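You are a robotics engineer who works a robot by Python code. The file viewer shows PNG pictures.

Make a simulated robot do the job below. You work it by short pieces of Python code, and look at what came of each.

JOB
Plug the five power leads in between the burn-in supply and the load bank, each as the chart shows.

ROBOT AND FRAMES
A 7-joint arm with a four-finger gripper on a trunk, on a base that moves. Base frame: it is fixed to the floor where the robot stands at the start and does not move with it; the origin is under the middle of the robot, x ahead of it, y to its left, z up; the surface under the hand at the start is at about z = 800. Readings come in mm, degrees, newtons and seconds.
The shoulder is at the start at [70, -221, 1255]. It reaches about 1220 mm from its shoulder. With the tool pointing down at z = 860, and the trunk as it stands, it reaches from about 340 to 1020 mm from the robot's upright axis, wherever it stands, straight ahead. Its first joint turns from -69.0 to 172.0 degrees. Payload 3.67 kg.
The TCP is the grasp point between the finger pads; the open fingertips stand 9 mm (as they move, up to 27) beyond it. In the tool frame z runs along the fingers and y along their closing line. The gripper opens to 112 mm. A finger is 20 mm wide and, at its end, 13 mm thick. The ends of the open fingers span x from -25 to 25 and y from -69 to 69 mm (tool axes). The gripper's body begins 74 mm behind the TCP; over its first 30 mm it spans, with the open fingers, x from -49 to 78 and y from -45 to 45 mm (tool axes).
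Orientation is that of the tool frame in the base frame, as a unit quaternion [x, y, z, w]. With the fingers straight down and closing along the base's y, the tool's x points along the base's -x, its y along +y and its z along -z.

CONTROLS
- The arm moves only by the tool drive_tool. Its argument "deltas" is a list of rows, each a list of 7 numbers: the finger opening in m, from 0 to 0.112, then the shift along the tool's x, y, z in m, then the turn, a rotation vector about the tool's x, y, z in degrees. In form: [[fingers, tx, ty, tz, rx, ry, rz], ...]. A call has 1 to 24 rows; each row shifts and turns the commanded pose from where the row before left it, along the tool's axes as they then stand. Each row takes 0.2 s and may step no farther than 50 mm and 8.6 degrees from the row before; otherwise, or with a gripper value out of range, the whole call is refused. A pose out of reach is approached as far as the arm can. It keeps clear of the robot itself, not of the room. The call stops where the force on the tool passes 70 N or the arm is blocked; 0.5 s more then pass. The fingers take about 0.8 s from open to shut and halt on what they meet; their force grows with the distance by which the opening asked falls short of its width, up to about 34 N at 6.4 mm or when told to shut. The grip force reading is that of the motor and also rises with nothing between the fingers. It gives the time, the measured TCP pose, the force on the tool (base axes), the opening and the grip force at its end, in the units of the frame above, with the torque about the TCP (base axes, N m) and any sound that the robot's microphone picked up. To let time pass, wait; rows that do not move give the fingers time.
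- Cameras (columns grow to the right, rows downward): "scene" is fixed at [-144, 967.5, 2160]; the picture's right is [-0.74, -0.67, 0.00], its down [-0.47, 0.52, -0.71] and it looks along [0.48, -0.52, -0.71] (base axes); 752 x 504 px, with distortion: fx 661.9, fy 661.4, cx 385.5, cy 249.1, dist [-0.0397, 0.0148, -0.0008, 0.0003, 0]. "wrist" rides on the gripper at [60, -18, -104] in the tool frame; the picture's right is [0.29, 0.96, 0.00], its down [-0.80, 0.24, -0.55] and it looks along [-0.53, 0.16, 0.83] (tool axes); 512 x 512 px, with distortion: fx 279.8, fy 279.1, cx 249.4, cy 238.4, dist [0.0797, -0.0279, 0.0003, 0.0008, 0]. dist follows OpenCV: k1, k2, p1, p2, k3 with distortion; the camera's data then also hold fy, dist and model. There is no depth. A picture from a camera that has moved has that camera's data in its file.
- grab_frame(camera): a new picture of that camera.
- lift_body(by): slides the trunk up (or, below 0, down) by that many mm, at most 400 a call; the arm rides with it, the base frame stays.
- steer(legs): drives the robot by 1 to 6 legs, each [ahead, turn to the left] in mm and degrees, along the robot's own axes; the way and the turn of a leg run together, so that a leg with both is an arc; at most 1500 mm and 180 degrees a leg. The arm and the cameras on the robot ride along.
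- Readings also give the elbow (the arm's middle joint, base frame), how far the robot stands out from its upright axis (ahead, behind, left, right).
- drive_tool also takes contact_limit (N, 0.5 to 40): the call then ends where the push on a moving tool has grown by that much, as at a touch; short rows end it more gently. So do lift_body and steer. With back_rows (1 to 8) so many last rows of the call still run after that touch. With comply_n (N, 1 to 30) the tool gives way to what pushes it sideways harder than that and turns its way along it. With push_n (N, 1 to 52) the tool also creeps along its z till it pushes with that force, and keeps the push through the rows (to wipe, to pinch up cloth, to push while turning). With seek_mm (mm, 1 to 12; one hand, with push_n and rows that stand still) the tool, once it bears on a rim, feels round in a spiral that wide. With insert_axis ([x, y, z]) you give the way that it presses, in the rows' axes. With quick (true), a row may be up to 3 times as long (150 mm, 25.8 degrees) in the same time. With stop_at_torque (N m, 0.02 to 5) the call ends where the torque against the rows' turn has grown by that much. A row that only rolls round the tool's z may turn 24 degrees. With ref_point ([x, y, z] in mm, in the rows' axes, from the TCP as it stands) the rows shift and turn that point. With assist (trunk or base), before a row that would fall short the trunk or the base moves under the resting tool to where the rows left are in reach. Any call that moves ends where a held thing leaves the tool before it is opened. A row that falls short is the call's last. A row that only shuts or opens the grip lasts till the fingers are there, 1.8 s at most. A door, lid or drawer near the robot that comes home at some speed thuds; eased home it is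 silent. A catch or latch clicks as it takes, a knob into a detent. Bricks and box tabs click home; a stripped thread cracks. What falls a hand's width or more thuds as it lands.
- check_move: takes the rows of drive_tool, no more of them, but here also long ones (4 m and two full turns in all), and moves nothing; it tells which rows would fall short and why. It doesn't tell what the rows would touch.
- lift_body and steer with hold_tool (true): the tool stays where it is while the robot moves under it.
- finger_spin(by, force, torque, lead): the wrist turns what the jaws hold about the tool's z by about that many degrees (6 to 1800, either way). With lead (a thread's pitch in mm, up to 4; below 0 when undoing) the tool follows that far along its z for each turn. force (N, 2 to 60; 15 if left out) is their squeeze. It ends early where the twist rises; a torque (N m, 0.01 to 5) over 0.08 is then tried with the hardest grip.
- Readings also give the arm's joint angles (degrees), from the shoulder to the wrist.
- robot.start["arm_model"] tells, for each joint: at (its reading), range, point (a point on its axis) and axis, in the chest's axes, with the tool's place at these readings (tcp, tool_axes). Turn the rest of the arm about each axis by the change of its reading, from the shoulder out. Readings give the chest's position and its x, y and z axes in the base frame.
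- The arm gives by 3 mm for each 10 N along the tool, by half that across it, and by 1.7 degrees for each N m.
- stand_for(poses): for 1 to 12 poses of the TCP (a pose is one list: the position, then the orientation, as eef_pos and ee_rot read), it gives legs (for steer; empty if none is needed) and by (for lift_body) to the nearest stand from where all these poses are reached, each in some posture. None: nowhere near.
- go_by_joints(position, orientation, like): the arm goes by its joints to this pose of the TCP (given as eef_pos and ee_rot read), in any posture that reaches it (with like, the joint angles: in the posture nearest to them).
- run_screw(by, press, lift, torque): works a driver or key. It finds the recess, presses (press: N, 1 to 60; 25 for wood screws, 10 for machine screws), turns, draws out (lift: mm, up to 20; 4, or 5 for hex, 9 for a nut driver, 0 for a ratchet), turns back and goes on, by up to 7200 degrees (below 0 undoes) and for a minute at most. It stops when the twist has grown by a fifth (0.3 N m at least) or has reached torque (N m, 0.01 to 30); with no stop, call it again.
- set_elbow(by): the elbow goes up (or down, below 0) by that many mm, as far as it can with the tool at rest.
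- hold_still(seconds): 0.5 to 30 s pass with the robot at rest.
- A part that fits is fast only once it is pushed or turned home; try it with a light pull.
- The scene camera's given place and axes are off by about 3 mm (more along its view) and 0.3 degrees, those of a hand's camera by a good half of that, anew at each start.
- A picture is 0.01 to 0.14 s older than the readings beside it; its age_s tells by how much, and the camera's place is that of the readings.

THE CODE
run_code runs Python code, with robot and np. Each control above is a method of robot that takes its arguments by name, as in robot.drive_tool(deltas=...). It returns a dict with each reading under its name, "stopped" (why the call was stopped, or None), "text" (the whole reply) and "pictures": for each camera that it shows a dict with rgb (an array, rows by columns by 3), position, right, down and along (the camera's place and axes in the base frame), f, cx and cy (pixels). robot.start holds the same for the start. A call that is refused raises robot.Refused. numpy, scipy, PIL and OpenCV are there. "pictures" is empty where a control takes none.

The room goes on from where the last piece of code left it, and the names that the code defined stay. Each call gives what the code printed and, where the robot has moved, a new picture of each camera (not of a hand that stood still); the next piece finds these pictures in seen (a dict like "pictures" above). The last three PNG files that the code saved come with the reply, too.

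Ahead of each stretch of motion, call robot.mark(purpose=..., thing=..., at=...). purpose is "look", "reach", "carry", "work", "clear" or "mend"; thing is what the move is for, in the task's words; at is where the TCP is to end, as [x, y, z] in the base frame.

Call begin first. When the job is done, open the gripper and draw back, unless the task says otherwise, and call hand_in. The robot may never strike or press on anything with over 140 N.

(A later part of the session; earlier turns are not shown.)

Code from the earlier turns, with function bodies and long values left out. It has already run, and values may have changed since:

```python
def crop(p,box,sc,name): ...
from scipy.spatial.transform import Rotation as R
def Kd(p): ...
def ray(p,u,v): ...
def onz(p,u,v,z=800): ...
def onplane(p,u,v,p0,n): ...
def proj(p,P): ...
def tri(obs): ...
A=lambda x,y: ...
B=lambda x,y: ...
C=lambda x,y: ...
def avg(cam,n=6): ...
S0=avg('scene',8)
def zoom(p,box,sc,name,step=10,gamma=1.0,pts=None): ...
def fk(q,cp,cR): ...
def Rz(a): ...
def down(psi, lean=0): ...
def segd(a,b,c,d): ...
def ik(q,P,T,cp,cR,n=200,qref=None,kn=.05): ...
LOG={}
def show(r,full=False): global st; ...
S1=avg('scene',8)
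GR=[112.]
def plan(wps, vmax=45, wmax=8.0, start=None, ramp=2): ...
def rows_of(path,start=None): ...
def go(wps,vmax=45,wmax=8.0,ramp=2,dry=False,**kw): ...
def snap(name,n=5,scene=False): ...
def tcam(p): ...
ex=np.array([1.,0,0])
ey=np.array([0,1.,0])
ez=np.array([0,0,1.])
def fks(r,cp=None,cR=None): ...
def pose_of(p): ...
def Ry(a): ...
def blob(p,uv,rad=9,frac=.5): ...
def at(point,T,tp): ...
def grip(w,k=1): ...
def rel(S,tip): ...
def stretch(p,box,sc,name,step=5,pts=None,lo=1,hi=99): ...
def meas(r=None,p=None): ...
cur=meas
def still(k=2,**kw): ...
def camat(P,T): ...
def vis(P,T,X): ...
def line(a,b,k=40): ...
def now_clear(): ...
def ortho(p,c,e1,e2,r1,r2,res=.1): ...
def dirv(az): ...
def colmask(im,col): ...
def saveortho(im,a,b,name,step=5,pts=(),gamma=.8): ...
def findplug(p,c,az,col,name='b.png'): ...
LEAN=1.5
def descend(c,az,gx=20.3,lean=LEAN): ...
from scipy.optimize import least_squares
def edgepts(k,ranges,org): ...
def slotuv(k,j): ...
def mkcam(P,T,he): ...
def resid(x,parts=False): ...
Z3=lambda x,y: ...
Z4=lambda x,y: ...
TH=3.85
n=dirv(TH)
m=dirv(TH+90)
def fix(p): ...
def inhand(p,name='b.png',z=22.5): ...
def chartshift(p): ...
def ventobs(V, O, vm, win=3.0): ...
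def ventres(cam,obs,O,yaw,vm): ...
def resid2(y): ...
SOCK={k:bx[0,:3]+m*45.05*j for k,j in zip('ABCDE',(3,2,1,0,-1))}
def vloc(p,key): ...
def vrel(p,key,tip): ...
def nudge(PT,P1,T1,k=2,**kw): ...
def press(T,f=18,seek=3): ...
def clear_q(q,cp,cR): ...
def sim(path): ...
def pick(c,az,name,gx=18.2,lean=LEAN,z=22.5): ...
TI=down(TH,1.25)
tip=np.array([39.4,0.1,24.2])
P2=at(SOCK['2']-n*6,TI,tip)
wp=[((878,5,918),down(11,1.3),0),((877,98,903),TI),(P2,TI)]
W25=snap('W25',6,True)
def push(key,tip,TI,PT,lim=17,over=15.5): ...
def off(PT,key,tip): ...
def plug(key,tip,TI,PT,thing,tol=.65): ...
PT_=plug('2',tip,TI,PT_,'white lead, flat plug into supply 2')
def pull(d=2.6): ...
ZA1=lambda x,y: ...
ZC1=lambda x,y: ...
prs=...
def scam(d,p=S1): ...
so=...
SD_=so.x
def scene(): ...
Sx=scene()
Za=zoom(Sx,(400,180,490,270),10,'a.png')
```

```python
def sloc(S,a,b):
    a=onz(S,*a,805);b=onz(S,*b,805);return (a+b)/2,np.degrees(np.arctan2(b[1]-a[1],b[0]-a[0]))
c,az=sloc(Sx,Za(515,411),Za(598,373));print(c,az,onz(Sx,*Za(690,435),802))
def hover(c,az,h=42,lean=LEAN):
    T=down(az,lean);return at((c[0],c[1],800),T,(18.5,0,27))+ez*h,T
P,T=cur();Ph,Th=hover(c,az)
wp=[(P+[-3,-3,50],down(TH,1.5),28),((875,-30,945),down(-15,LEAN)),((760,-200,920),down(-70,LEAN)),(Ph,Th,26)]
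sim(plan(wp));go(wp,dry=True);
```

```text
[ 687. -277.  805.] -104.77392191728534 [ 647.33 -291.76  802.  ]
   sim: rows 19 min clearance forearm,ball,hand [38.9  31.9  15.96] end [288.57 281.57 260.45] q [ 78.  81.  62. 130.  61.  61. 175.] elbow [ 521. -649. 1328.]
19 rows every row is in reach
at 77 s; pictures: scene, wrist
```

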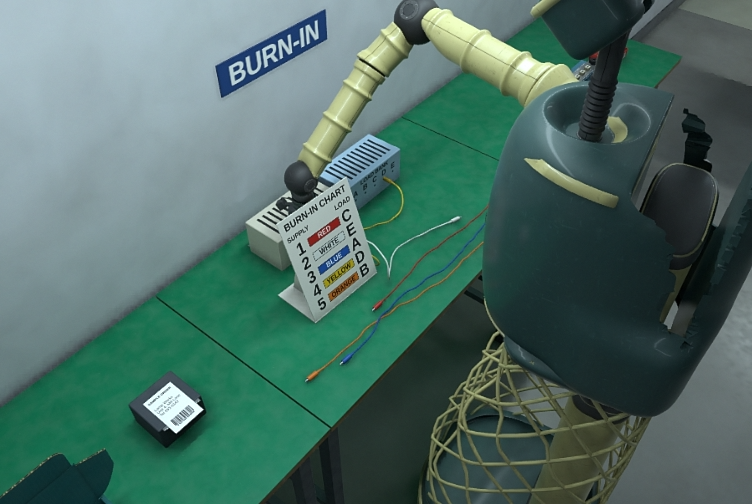

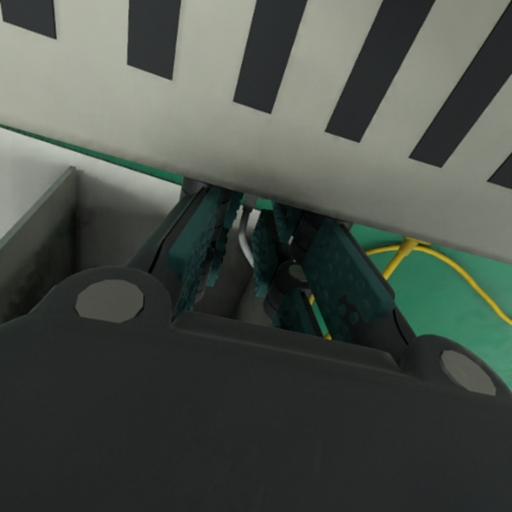

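```python
robot.mark(purpose='clear',thing='white lead, flat plug',at=wp[0][0].tolist())
grip(28)
robot.mark(purpose='reach',thing='white lead, round plug',at=(Ph-ez*42).tolist())
wp[-1]=(Ph,Th,28)
go(wp)
W26=snap('W26',6,True);chartshift(LOG['W26_s'])
c,az=findplug(W26,c,az,'white')
```

```text
t 77.7 pos [889.3, 130.4, 873.5] rot [0.999, 0.035, -0.01, 0.003] F [-0.4, 0.8, 0.2] T [0.03, 0.03, 0.0] w 27.9 gf 0.0 q [99.4, 19.4, 43.5, 95.8, 98.3, 46.8, 77.9] elbow [816.3, -210.7, 1422.0] stop None
    mean force: [0.89, 0.12, -0.02]
    joints allow a turn about the tool's z of: [130.0, -250.0]
t 83.5 pos [692.6, -258.5, 870.4] rot [-0.61, 0.793, 0.009, 0.011] F [0.4, 0.4, 0.2] T [0.0, -0.03, -0.01] w 27.9 gf 0.0 q [47.9, 81.5, 95.5, 130.4, 60.5, 66.0, 172.6] elbow [500.3, -655.9, 1294.4] stop None
    joints allow a turn about the tool's z of: [0.0, -340.0]
   n 19 err [0.87 1.1  1.14] [ 0.01  0.05 -0.05]
   chart shift px [ 0.01 -0.01]
   plug centre [ 688.92 -274.59  805.  ] az -104.2 len 27.6 width 11.8
at 83 s; pictures: scene, wrist, b.png
```

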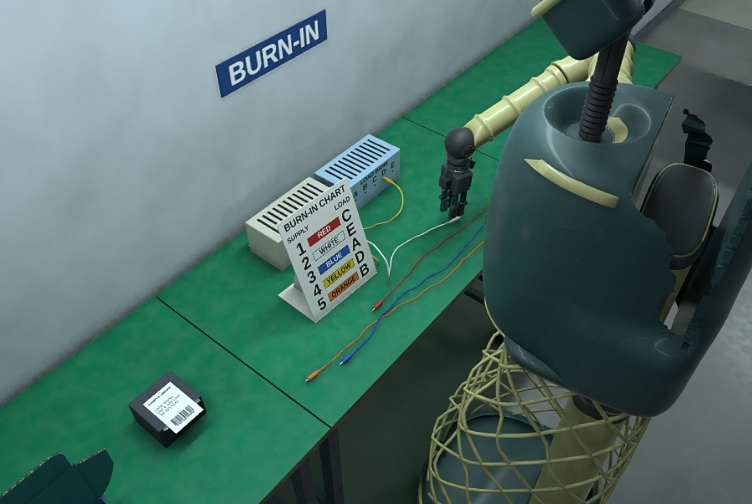

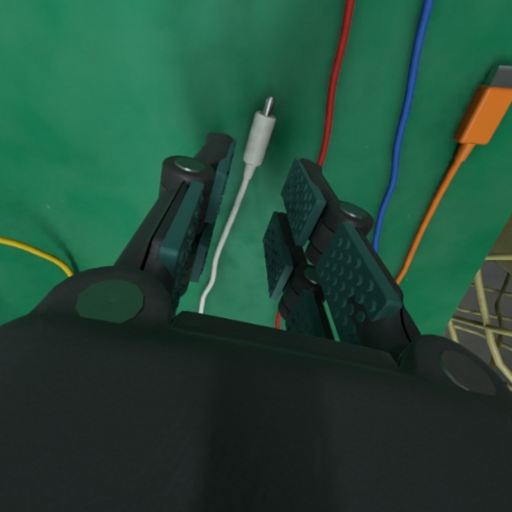

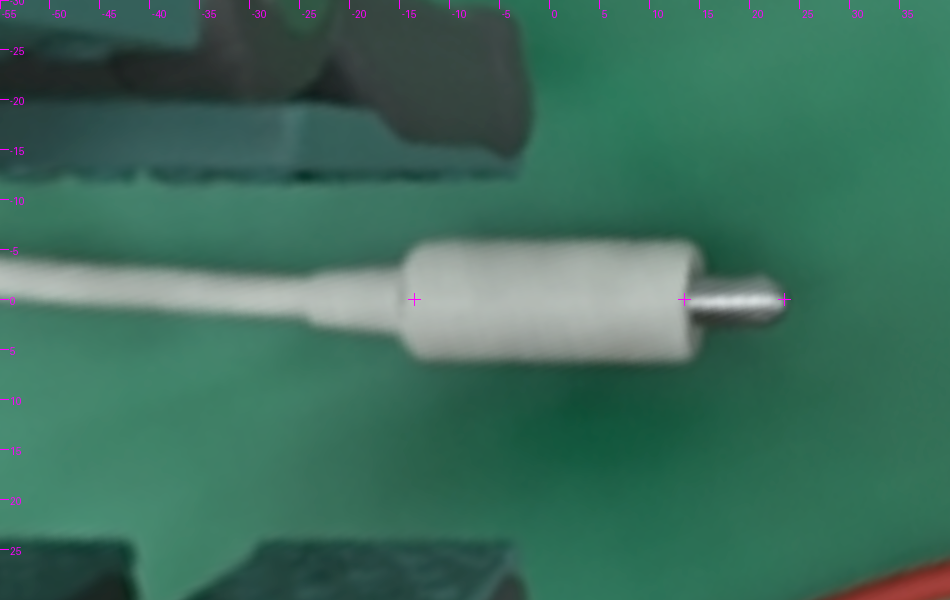

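```python
W27=pick(c,az,'W27',gx=17.8,z=22.8)
print(findplug(W26,(567,-290,806),-88,'orange','c.png'))
```

```text
t 86.1 pos [691.8, -259.2, 827.4] rot [-0.613, 0.79, 0.007, 0.01] F [-0.3, 1.5, 1.1] T [0.04, 0.01, -0.01] w 27.9 gf 0.0 q [43.5, 79.0, 95.7, 127.0, 56.9, 63.4, 172.7] elbow [502.5, -644.9, 1272.1] stop stopped in row 10: the force on the tool changed by as much as was asked; the commanded pose now lies on the row's line, as far along as the tool got
    joints allow a turn about the tool's z of: [0.0, -350.0]
    stopped in row 10: the force on the tool changed by as much as was asked; the commanded pose now lies on the row's line, as far along as the tool got
   n 10 err [-1.82 -1.23  3.62] [-0.15 -0.02 -0.19]
   touch [ 691.29 -259.26  828.08]
t 86.8 pos [692.3, -259.3, 827.1] rot [-0.613, 0.79, 0.007, 0.01] F [0.1, -0.3, 0.9] T [-0.04, -0.03, 0.03] w 12.2 gf 34.1 q [43.5, 79.0, 95.7, 127.0, 57.0, 63.3, 172.6] elbow [502.5, -644.9, 1272.1] stop None
    mean force: [-0.31, 0.07, 0.62]
    joints allow a turn about the tool's z of: [0.0, -350.0]
   grip at [ 690.73 -259.5   828.16] up in tool [ -1.39   0.03 -57.28]
   plug centre [ 569.8  -289.28  806.  ] az -91.5 len 24.4 width 20.400000000000002
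(array([ 569.8 , -289.28,  806.  ]), np.float64(-91.48049452819286))
at 87 s; pictures: scene, wrist, b.png, c.png
```

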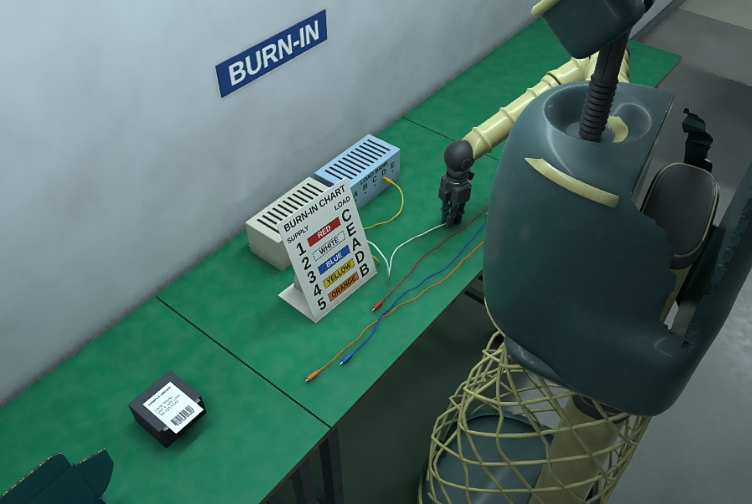

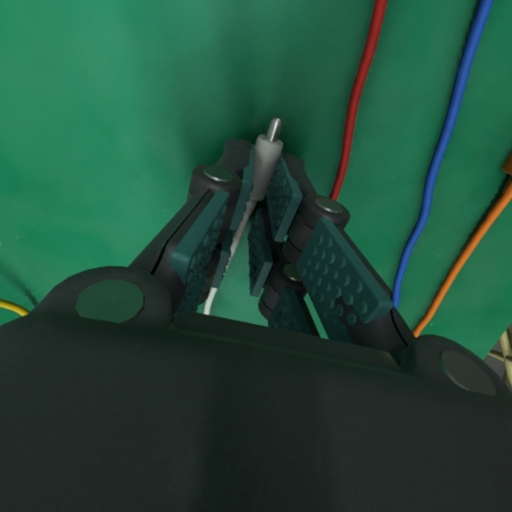

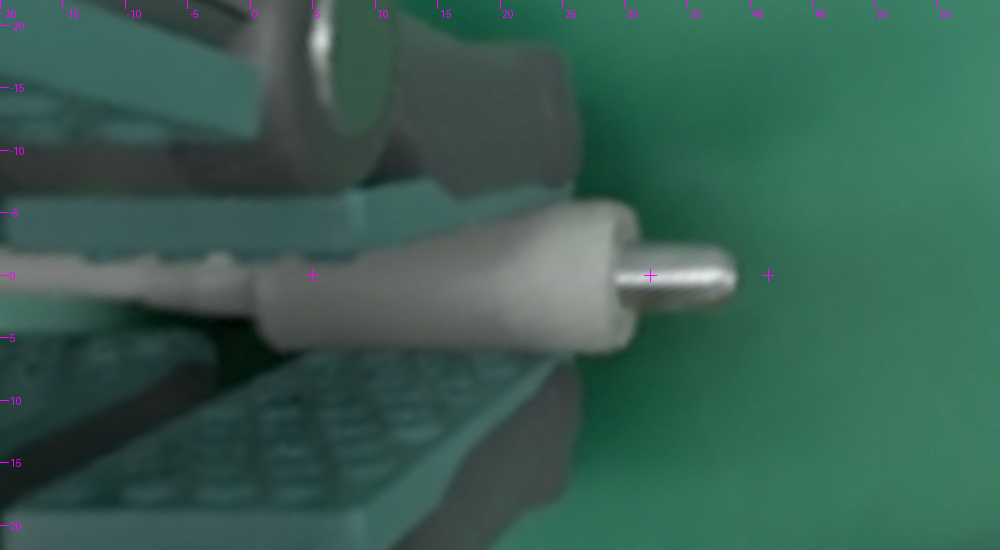

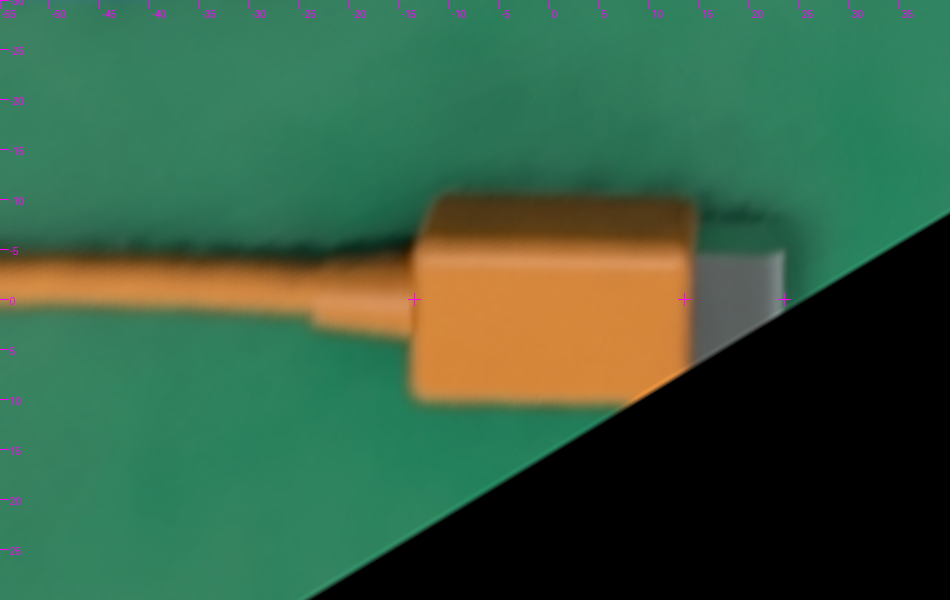

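```python
tip=np.array([39.0,0.15,22.8]);TI=down(TH,1.4);PE=at(SOCK['E']-n*10,TI,tip)
robot.mark(purpose='carry',thing='white lead, round plug to load E',at=PE.tolist())
wp=[((703,-265,872),down(-92,1.4),0),((800,-292,880),down(-30,1.4)),(PE-n*22,TI),(PE,TI)]
sim(plan(wp,40))
go(wp,vmax=40)
W28=snap('W28',6,True);PT_=vrel(W28,'E',tip);inhand(W28,z=22.8)
```

```text
sim: rows 17 min clearance forearm,ball,hand [284.77 277.77 258.56] end [295.48 288.48 286.92] q [ 56.  70. 100. 104.  74.  72.  45.] elbow [ 581. -601. 1256.]
t 90.8 pos [900.1, -284.0, 870.7] rot [0.999, 0.034, -0.01, -0.001] F [-0.1, 0.6, 0.4] T [-0.04, -0.03, 0.01] w 12.2 gf 33.4 q [57.7, 69.9, 98.1, 103.9, 74.5, 71.9, 44.8] elbow [582.5, -599.3, 1258.0] stop None
    joints allow a turn about the tool's z of: [130.0, -210.0]
   n 17 err [0.26 1.18 0.18] [ 0.19 -0.19  0.18]
   vloc n 4 corr [ 1.54 -0.68 -0.3   0.01  0.02 -0.01]
   tip rel (depth,left,up) [-8.09  0.57  0.  ] rot err [0.19 1.21 0.17]
at 91 s; pictures: scene, wrist, b.png
```

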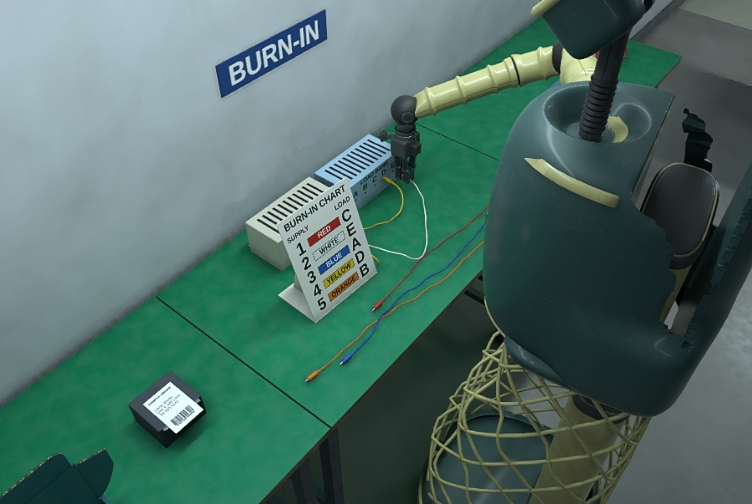

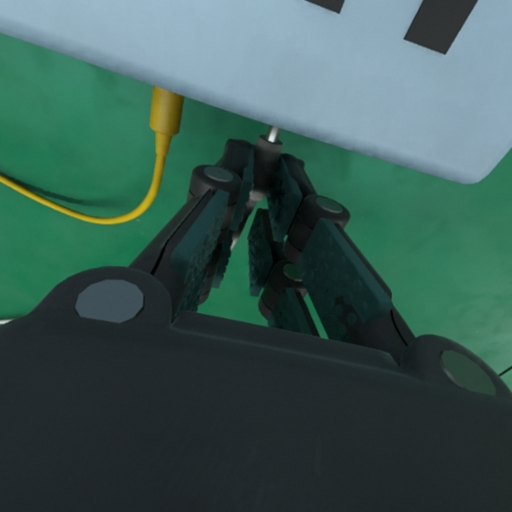

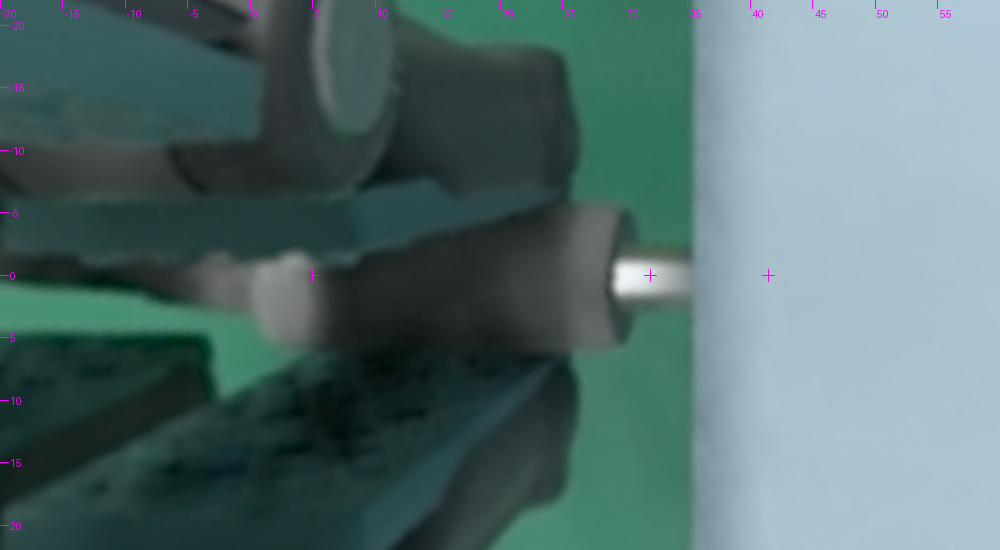

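```python
tip=np.array([38.8,0.25,22.6])
PT_=plug('E',tip,TI,PT_,'white lead, round plug into load E',tol=.9)
```

```text
t 94.9 pos [919.2, -283.0, 870.8] rot [0.999, 0.036, -0.015, -0.001] F [-3.3, 0.1, 2.2] T [0.03, -0.02, 0.0] w 12.2 gf 34.4 q [58.9, 68.4, 97.7, 100.9, 75.8, 72.6, 42.9] elbow [597.0, -591.6, 1253.6] stop stopped in row 17: the force on the tool changed by as much as was asked; the commanded pose now lies on the row's line, as far along as the tool got
    joints allow a turn about the tool's z of: [130.0, -210.0]
    heard: snap
    stopped in row 17: the force on the tool changed by as much as was asked; the commanded pose now lies on the row's line, as far along as the tool got
   chart shift px [ 0.01 -0.  ]
   vloc n 22 corr [ 1.79 -0.07 -0.29 -0.01  0.01 -0.03]
   tip rel (depth,left,up) [10.05 -0.42 -0.04] rot err [0.17 1.77 0.32]
at 95 s; pictures: scene, wrist
```

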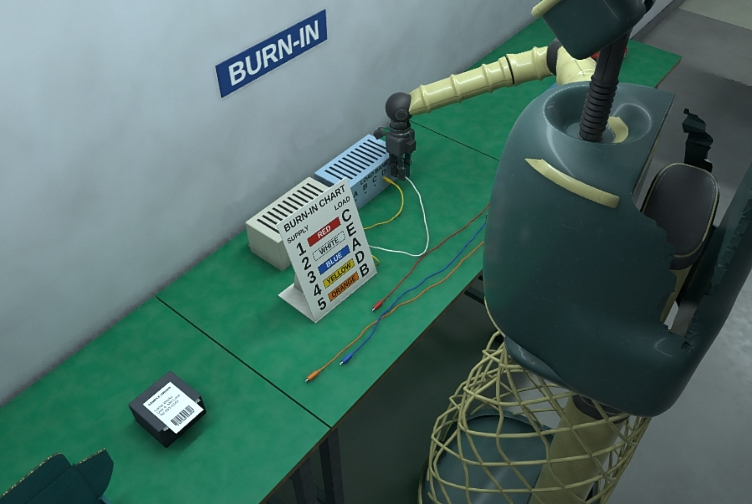

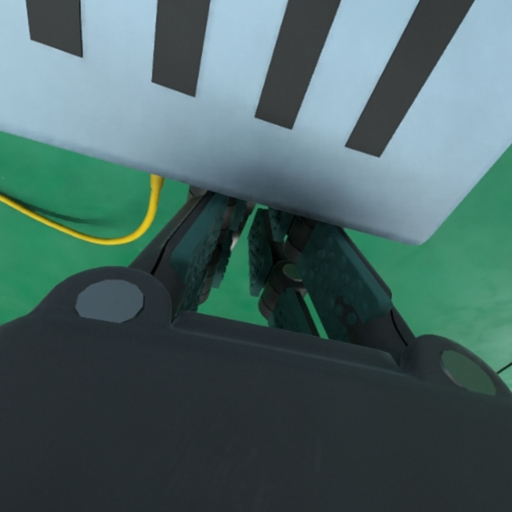

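```python
pull(1.9);vrel(snap('plE',4),'E',tip)
S0c=scam(SD_,S0)
c,az=sloc(S0c,B(1035,83),B(1059,61));print(c,az)
print(sloc(S0c,B(1000,122),B(1035,83)))
im,a,b=ortho(S0c,(620,-420,805),-ey,-ex,(-200,200),(-100,100),.4);saveortho(im,a,b,'a.png',step=20)
P,T=cur();Ph,Th=hover(c,-84)
wp=[(P+[-6,-2,38],down(TH,1.5),28),((820,-400,915),down(-40,LEAN)),(Ph,Th,30)]
sim(plan(wp))
TI=down(TH,1.5);P1=at(SOCK['1']-n*6,TI,[41,0,24.2])
sim(plan(wp+[(Ph-ez*42,),((720,-450,930),down(-70)),((835,-90,940),down(-10)),((882,20,920),TI),((880,150,905),TI),(P1,TI)]))
```

```text
t 96.0 pos [918.9, -282.9, 870.4] rot [0.999, 0.036, -0.008, -0.001] F [2.7, -0.5, 1.4] T [-0.01, -0.02, -0.01] w 12.2 gf 33.3 q [58.8, 68.6, 97.6, 101.5, 75.0, 72.0, 43.5] elbow [593.9, -596.1, 1252.7] stop None
    mean force: [0.99, 0.29, 1.49]
    joints allow a turn about the tool's z of: [130.0, -210.0]
   vloc n 22 corr [ 1.37 -0.36  0.07 -0.02  0.01 -0.03]
   tip rel (depth,left,up) [ 9.97 -0.39  0.08] rot err [0.13 1.01 0.28]
[ 674.12 -556.86  805.  ] -87.22130844223993
(array([ 669.47, -508.73,  805.  ]), np.float64(-82.80197162023416))
   sim: rows 15 min clearance forearm,ball,hand [299.96 292.96 288.89] end [560.9  553.9  533.31] q [ 49. 103.  87. 116.  79.  47. 114.] elbow [ 355. -697. 1419.]
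   sim: rows 36 min clearance forearm,ball,hand [-2.2  12.7  20.78] end [-2.2  12.7  20.78] q [64. 28. 95. 95. 68. 84. 76.] elbow [ 763. -289. 1158.]
at 96 s; pictures: scene, wrist, a.png
```

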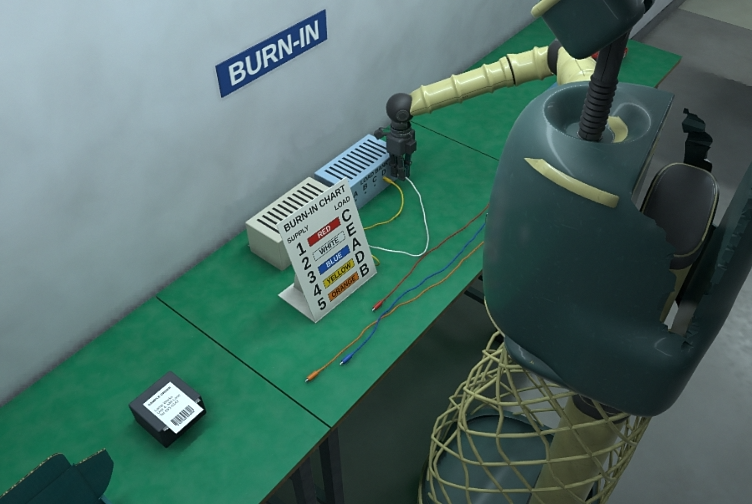

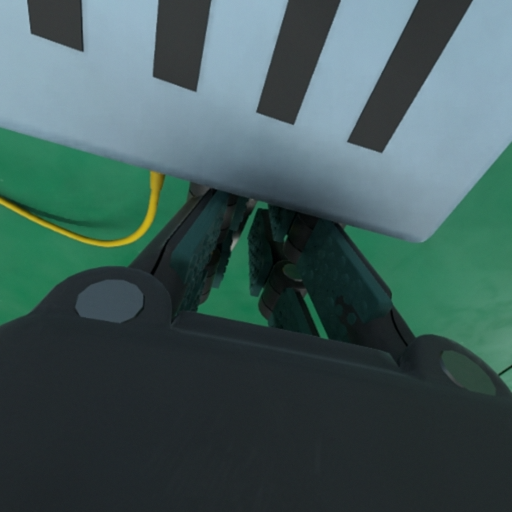

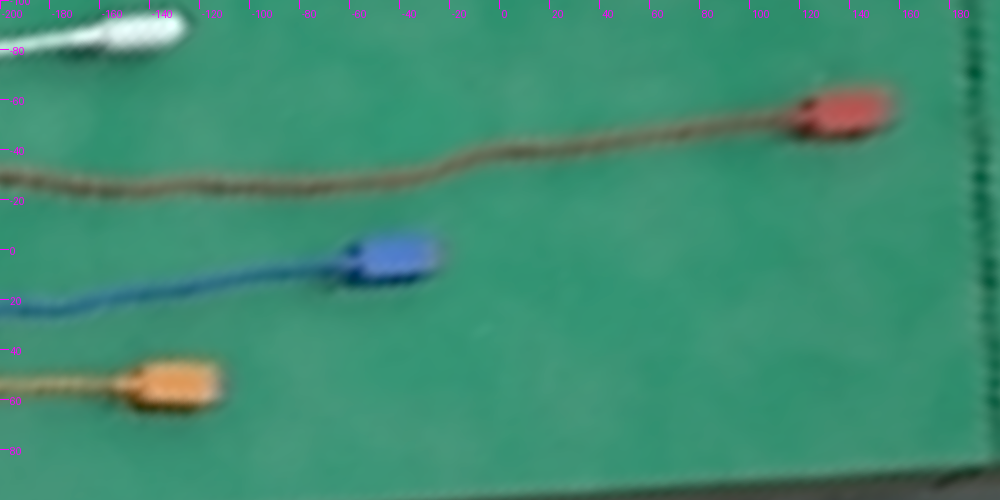

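```python
robot.mark(purpose='clear',thing='white lead, round plug',at=wp[0][0].tolist())
grip(28)
Ph,Th=hover((676,-556),-85)
robot.mark(purpose='reach',thing='red lead, flat plug',at=(Ph-ez*42).tolist())
wp[-1]=(Ph,Th,28)
go(wp)
W29=snap('W29',6,True)
c,az=findplug(W29,(676,-556,806),-85,'red')
Za=zoom(LOG['W29_s'],(340,140,490,320),6,'a.png',step=20)
```

```text
t 96.9 pos [917.0, -282.7, 869.7] rot [0.999, 0.036, -0.012, 0.002] F [0.0, 0.0, 0.8] T [-0.01, -0.01, 0.04] w 27.6 gf 0.0 q [58.9, 68.5, 97.5, 101.4, 75.1, 72.5, 43.6] elbow [594.2, -593.3, 1255.3] stop None
    mean force: [0.55, -0.19, 0.45]
    joints allow a turn about the tool's z of: [130.0, -210.0]
t 100.9 pos [673.4, -537.4, 870.7] rot [0.737, -0.676, -0.011, -0.009] F [0.6, 0.0, 0.1] T [-0.01, 0.02, 0.04] w 27.6 gf 0.1 q [50.6, 102.8, 86.4, 116.8, 78.3, 48.2, 115.9] elbow [350.0, -696.2, 1417.5] stop None
    joints allow a turn about the tool's z of: [50.0, -280.0]
   n 15 err [-1.14  0.65  0.78] [ 0.19  0.1  -0.11]
   plug centre [ 676.16 -558.1   806.  ] az -86.5 len 27.0 width 16.2
at 101 s; pictures: scene, wrist, b.png, a.png
```

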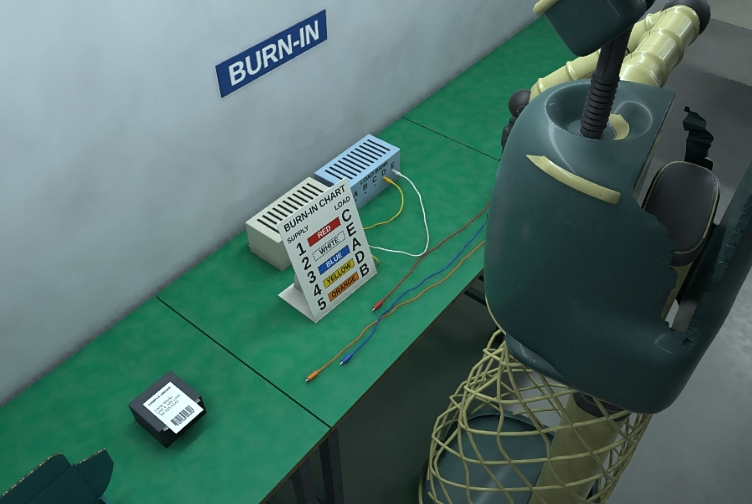

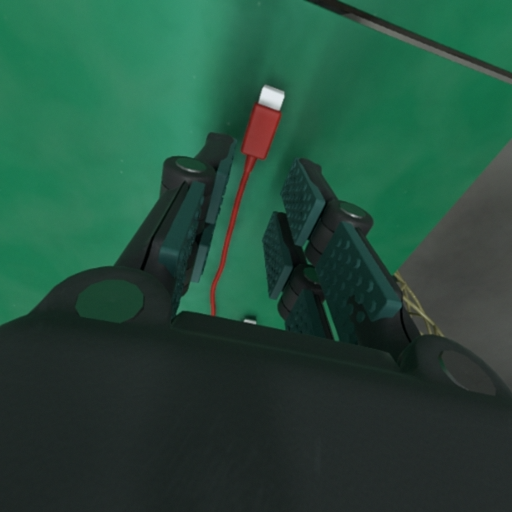

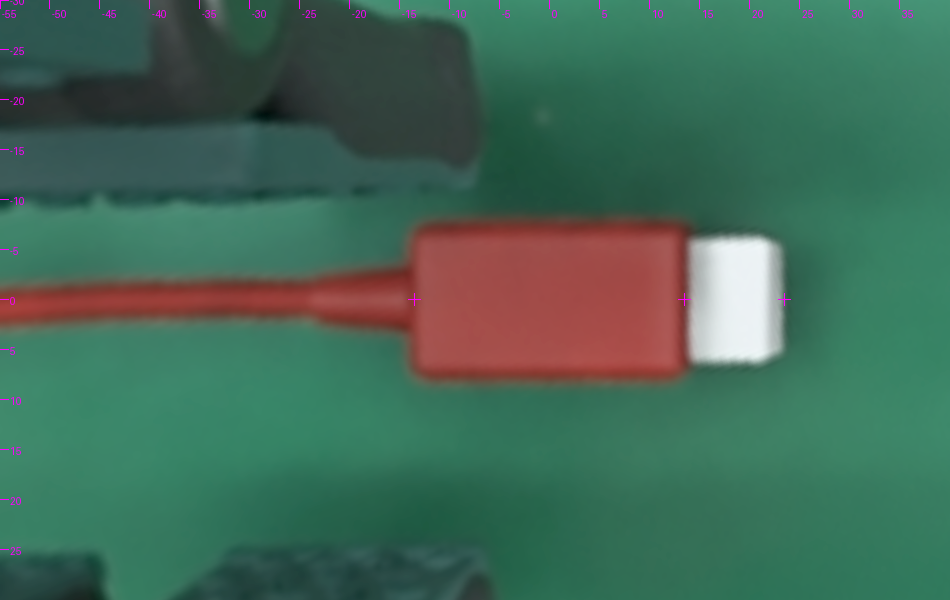

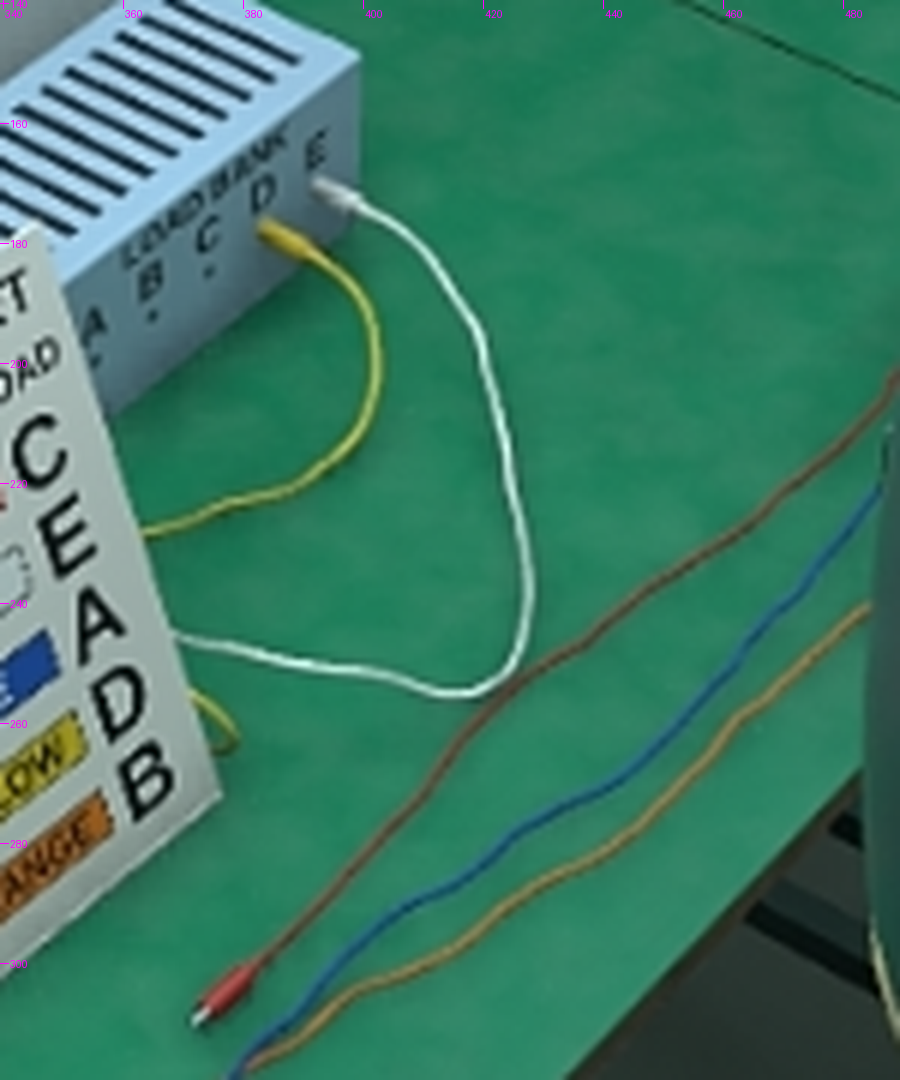

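```python
W30=pick(c,az,'W30',gx=19,lean=2.0)
```

```text
t 103.6 pos [676.6, -539.1, 828.1] rot [0.728, -0.686, -0.013, -0.014] F [0.0, 0.0, -0.1] T [0.02, 0.02, 0.01] w 27.6 gf 0.0 q [50.4, 99.6, 82.8, 113.2, 77.1, 44.0, 117.6] elbow [371.9, -692.3, 1398.6] stop stopped in row 10: the force on the tool changed by as much as was asked; the commanded pose now lies on the row's line, as far along as the tool got
    joints allow a turn about the tool's z of: [50.0, -290.0]
    stopped in row 10: the force on the tool changed by as much as was asked; the commanded pose now lies on the row's line, as far along as the tool got
   n 10 err [0.5  1.06 3.94] [ 0.2  -0.22 -0.11]
   touch [ 675.55 -539.03  828.58]
t 104.7 pos [677.1, -539.1, 827.9] rot [0.728, -0.686, -0.013, -0.014] F [-0.8, 0.6, 0.9] T [0.0, 0.02, 0.0] w 15.8 gf 34.1 q [50.4, 99.6, 82.8, 113.1, 77.3, 44.0, 117.5] elbow [374.9, -692.3, 1396.5] stop None
    mean force: [-0.41, 0.11, 0.82]
    joints allow a turn about the tool's z of: [50.0, -290.0]
   grip at [ 675.83 -539.28  828.48] up in tool [ -2.22  -0.21 -57.26]
at 105 s; pictures: scene, wrist, b.png
```

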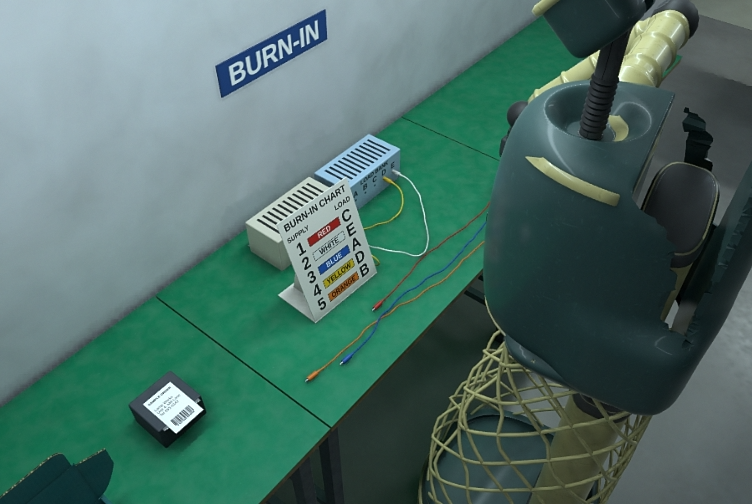

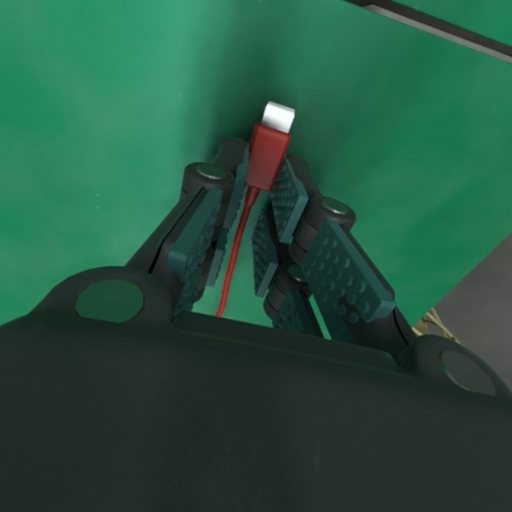

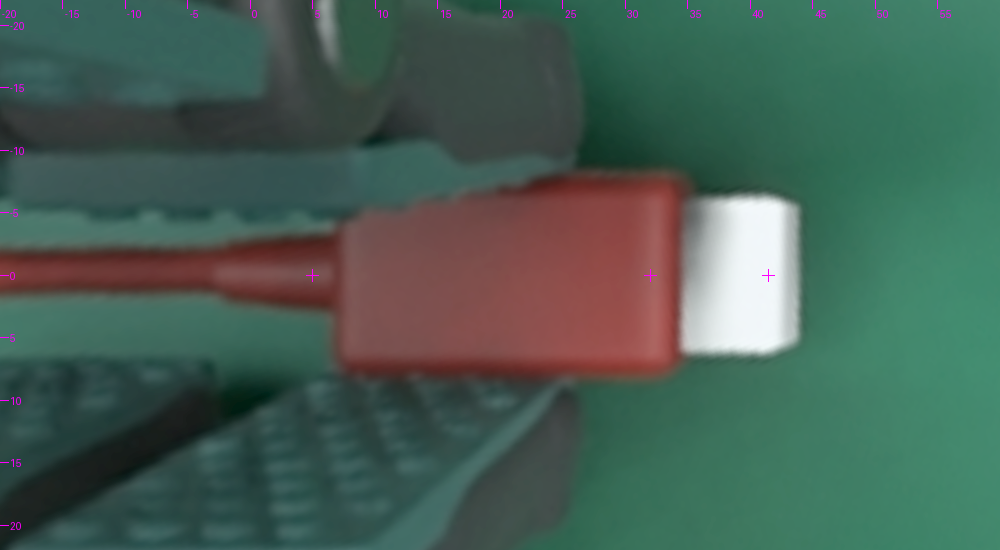

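```python
tip=np.array([43.7,0.1,24.1]);TI=down(TH,2.2);P1=at(SOCK['1']-n*7,TI,tip)
robot.mark(purpose='carry',thing='red lead, flat plug to supply 1',at=P1.tolist())
wp=[((695,-520,895),down(-76,2.2),0),((795,-330,960),down(-35,2.2)),((840,-90,945),down(-5,2.2))]
if sim(plan(wp,42))>15: go(wp,vmax=42)
W31=snap('W31',4,True);inhand(W31)
Za=zoom(LOG['W31_s'],(260,130,490,390),4,'a.png',step=20)
wp=[((876,5,920),TI,0),((870,145,903),TI),(P1,TI)]
sim(plan(wp,28))
```

```text
sim: rows 17 min clearance forearm,ball,hand [113.35 106.35  82.57] end [113.35 106.35  82.57] q [ 64.  58.  98. 116.  73.  84.  76.] elbow [ 663. -530. 1235.]
t 108.6 pos [839.9, -89.6, 942.4] rot [0.999, -0.045, -0.02, 0.0] F [-1.2, -0.2, -0.5] T [-0.02, 0.0, -0.04] w 15.8 gf 33.3 q [64.0, 58.1, 97.1, 115.9, 73.2, 83.1, 76.2] elbow [661.5, -527.7, 1239.0] stop None
    joints allow a turn about the tool's z of: [100.0, -250.0]
   n 17 err [-0.92  0.19 -2.79] [-0.09  0.03 -0.12]
   sim: rows 13 min clearance forearm,ball,hand [-1.38 12.03 14.7 ] end [-1.38 12.03 20.46] q [64. 28. 94. 95. 69. 84. 76.] elbow [ 765. -289. 1163.]
at 109 s; pictures: scene, wrist, b.png, a.png
```

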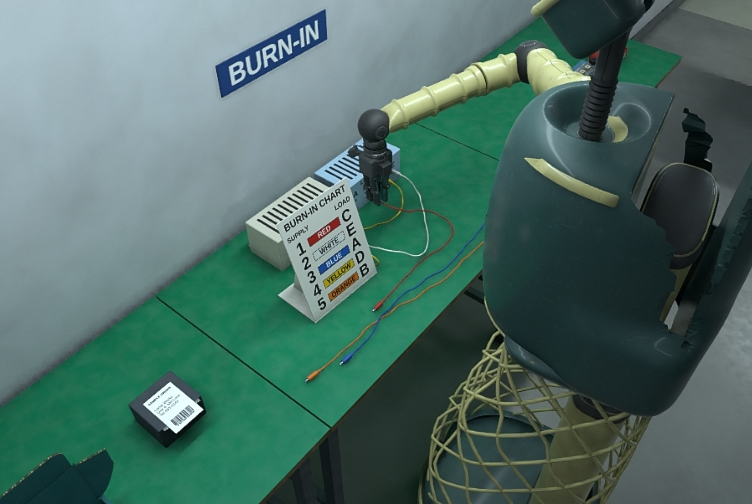

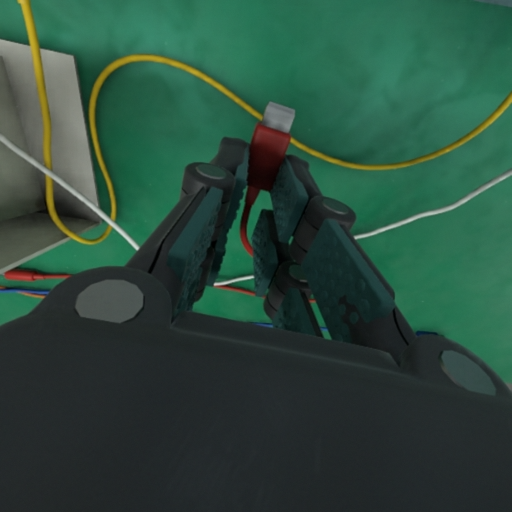

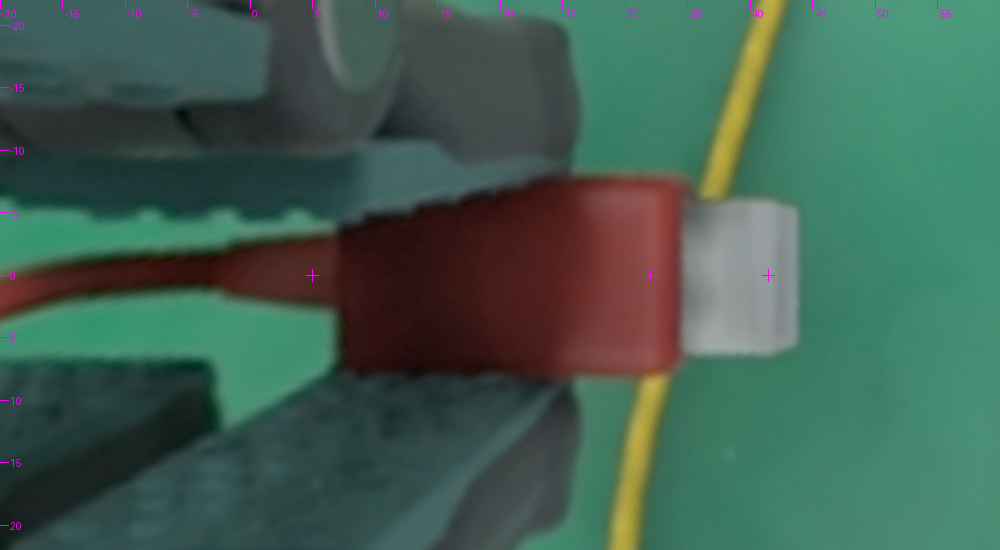

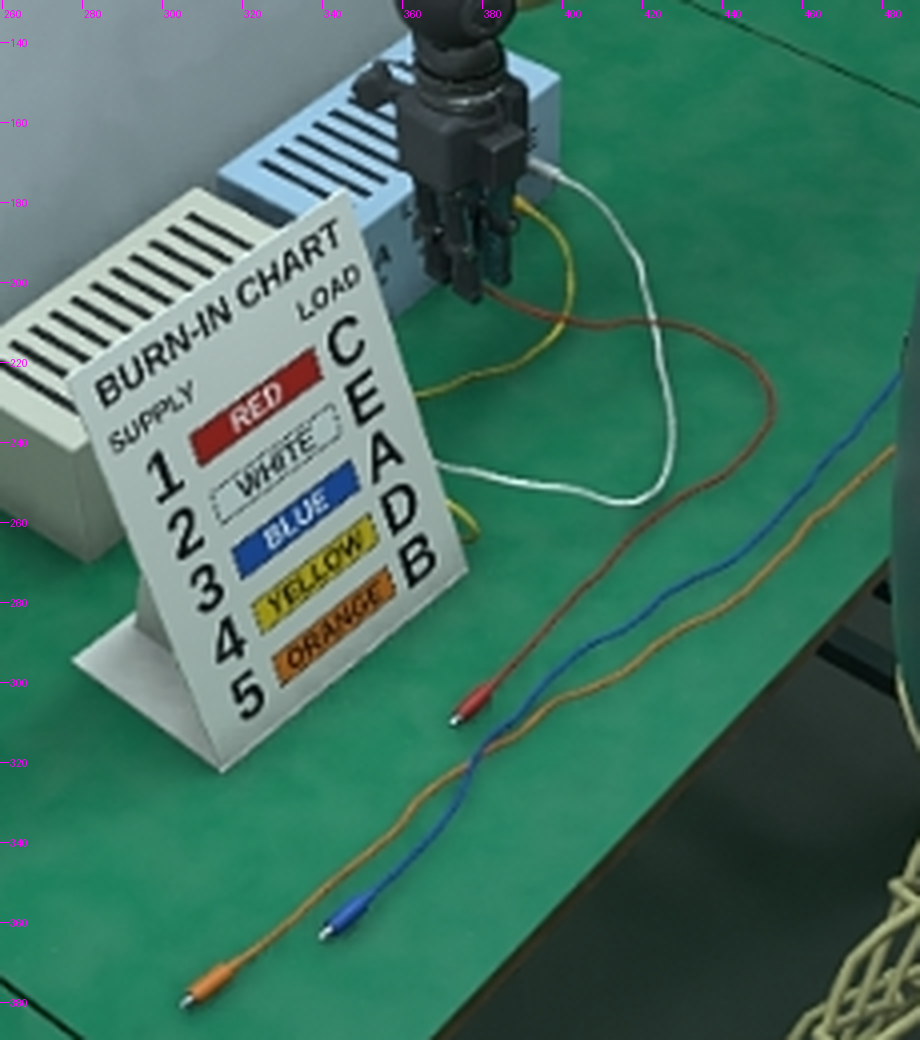

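```python
show(robot.set_elbow(by=235))
tip=np.array([43.6,0.3,24.1]);P1=at(SOCK['1']-n*7,TI,tip)
wp=[((877,5,920),TI,0),((870,150,903),TI),(P1,TI)]
if sim(plan(wp,28))>10: go(wp,vmax=28)
W32=snap('W32',6,True);PT_=vrel(W32,'1',tip);chartshift(LOG['W32_s']);now_clear()
```

```text
t 111.6 pos [840.1, -89.9, 942.0] rot [0.999, -0.046, -0.02, 0.0] F [-0.3, -0.5, 0.2] T [0.02, -0.01, -0.02] w 15.8 gf 34.2 q [110.8, 45.1, 36.9, 116.0, 90.1, 50.1, 81.5] elbow [737.3, -438.7, 1475.8] stop None
   sim: rows 13 min clearance forearm,ball,hand [19.07 12.13 15.69] end [19.07 12.13 20.26] q [97. 17. 48. 95. 97. 50. 81.] elbow [ 818. -189. 1404.]
t 115.2 pos [866.6, 174.5, 872.9] rot [0.999, 0.035, -0.02, -0.001] F [0.0, 1.3, 0.0] T [0.0, -0.03, -0.01] w 15.8 gf 34.3 q [97.1, 17.0, 47.4, 94.6, 98.2, 49.6, 80.1] elbow [816.7, -187.7, 1404.7] stop None
    joints allow a turn about the tool's z of: [90.0, -250.0]
   n 13 err [ 0.05 -0.66 -0.12] [0.1  0.2  0.22]
   vloc n 4 corr [ 2.12  0.4  -0.7   0.    0.02  0.01]
   tip rel (depth,left,up) [-4.98 -0.17 -0.98] rot err [0.1  2.41 0.22]
   chart shift px [0.09 0.01]
   clearance now [20.57 13.64 20.15]
at 116 s; pictures: scene, wrist
```

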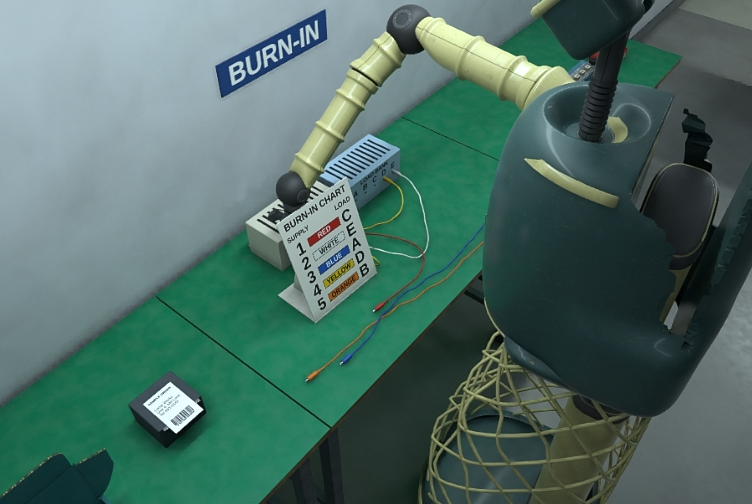

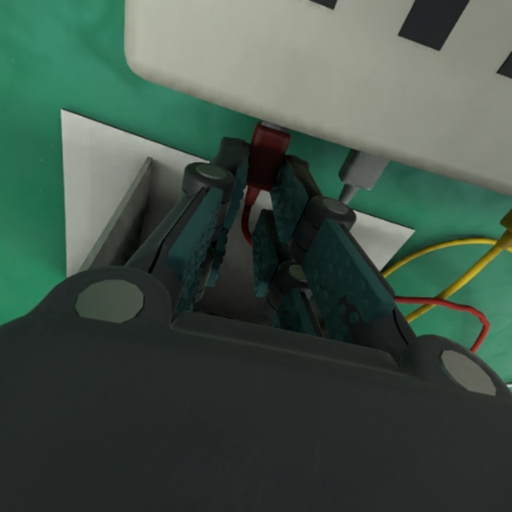

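```python
def plug(key,tip,TI,PT,thing,tol=.8):
    robot.mark(purpose='work',thing=thing,at=at(SOCK[key]+n*10,TI,tip).tolist())
    for i in range(2):
        if abs(off(PT,key,tip)[1:]).max()<=tol+.3*i:break
        T=PT[1] if np.degrees(R.from_matrix(PT[1]@TI.T).magnitude())<.7 else TI
        nudge(PT,at(SOCK[key]-n*2.2,T,tip),T);PT=vrel(snap('al'+key+str(i),5),key,tip)
    push(key,tip,TI,PT)
    p=snap('in'+key,5,True);chartshift(LOG['in'+key+'_s']);return vrel(p,key,tip)
PT_=plug('1',tip,TI,PT_,'red lead, flat plug into supply 1')
```

```text
t 116.5 pos [869.9, 173.9, 873.8] rot [0.999, 0.035, -0.02, 0.0] F [-0.5, -0.1, -0.7] T [-0.01, 0.04, 0.02] w 15.8 gf 33.7 q [97.1, 17.0, 47.5, 94.2, 98.4, 49.7, 79.8] elbow [817.9, -186.1, 1404.7] stop None
    joints allow a turn about the tool's z of: [130.0, -250.0]
   vloc n 7 corr [ 1.31  1.28 -0.25 -0.01  0.01  0.01]
   tip rel (depth,left,up) [-2.75  0.83  0.22] rot err [0.1  2.37 0.23]
t 119.8 pos [883.2, 175.5, 874.0] rot [0.999, 0.038, -0.027, 0.0] F [-12.7, 1.1, 1.8] T [-0.01, 0.21, 0.05] w 15.8 gf 33.9 q [96.4, 17.2, 48.2, 92.1, 100.1, 50.6, 76.8] elbow [817.8, -188.3, 1402.3] stop None
    joints allow a turn about the tool's z of: [130.0, -250.0]
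    heard: snap
   chart shift px [ 0.07 -0.  ]
   vloc n 18 corr [ 1.26  1.14 -0.11  0.01  0.01  0.  ]
   tip rel (depth,left,up) [9.78 0.5  0.13] rot err [0.15 3.03 0.42]
at 120 s; pictures: scene, wrist
```

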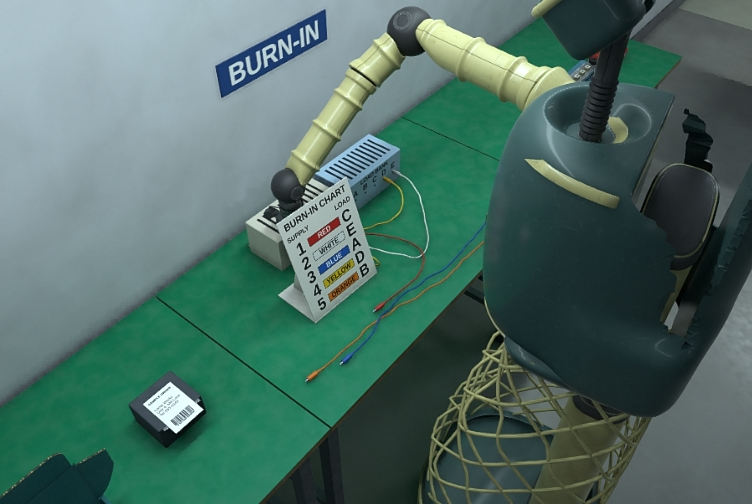

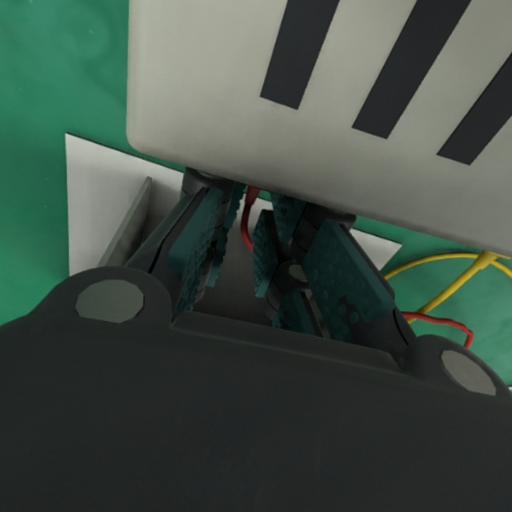

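```python
pull(6.8);vrel(snap('pl1',4),'1',tip)
Sx=scene()
def topview(S,name='a.png',c=(700,0,805),r1=(-450,450),r2=(-260,200),res=.8):
    im,a,b=ortho(S,c,-ey,-ex,r1,r2,res);saveortho(im,a,b,name,step=50 if res>.5 else 10)
topview(Sx)
topview(Sx,'c.png',(620,130,805),(-60,120),(-50,50),.2)
```

```text
t 121.3 pos [883.2, 173.8, 872.7] rot [0.999, 0.035, -0.019, -0.001] F [3.3, 0.5, 0.4] T [0.02, -0.07, -0.02] w 15.8 gf 33.6 q [96.8, 17.0, 47.7, 92.8, 98.8, 50.0, 78.3] elbow [820.2, -186.7, 1402.7] stop None
    mean force: [2.78, 1.24, 0.37]
    joints allow a turn about the tool's z of: [130.0, -250.0]
   vloc n 17 corr [ 1.54  1.9   0.19 -0.01  0.    0.01]
   tip rel (depth,left,up) [9.76 0.49 0.29] rot err [0.08 2.13 0.31]
at 121 s; pictures: scene, wrist, a.png, c.png
```

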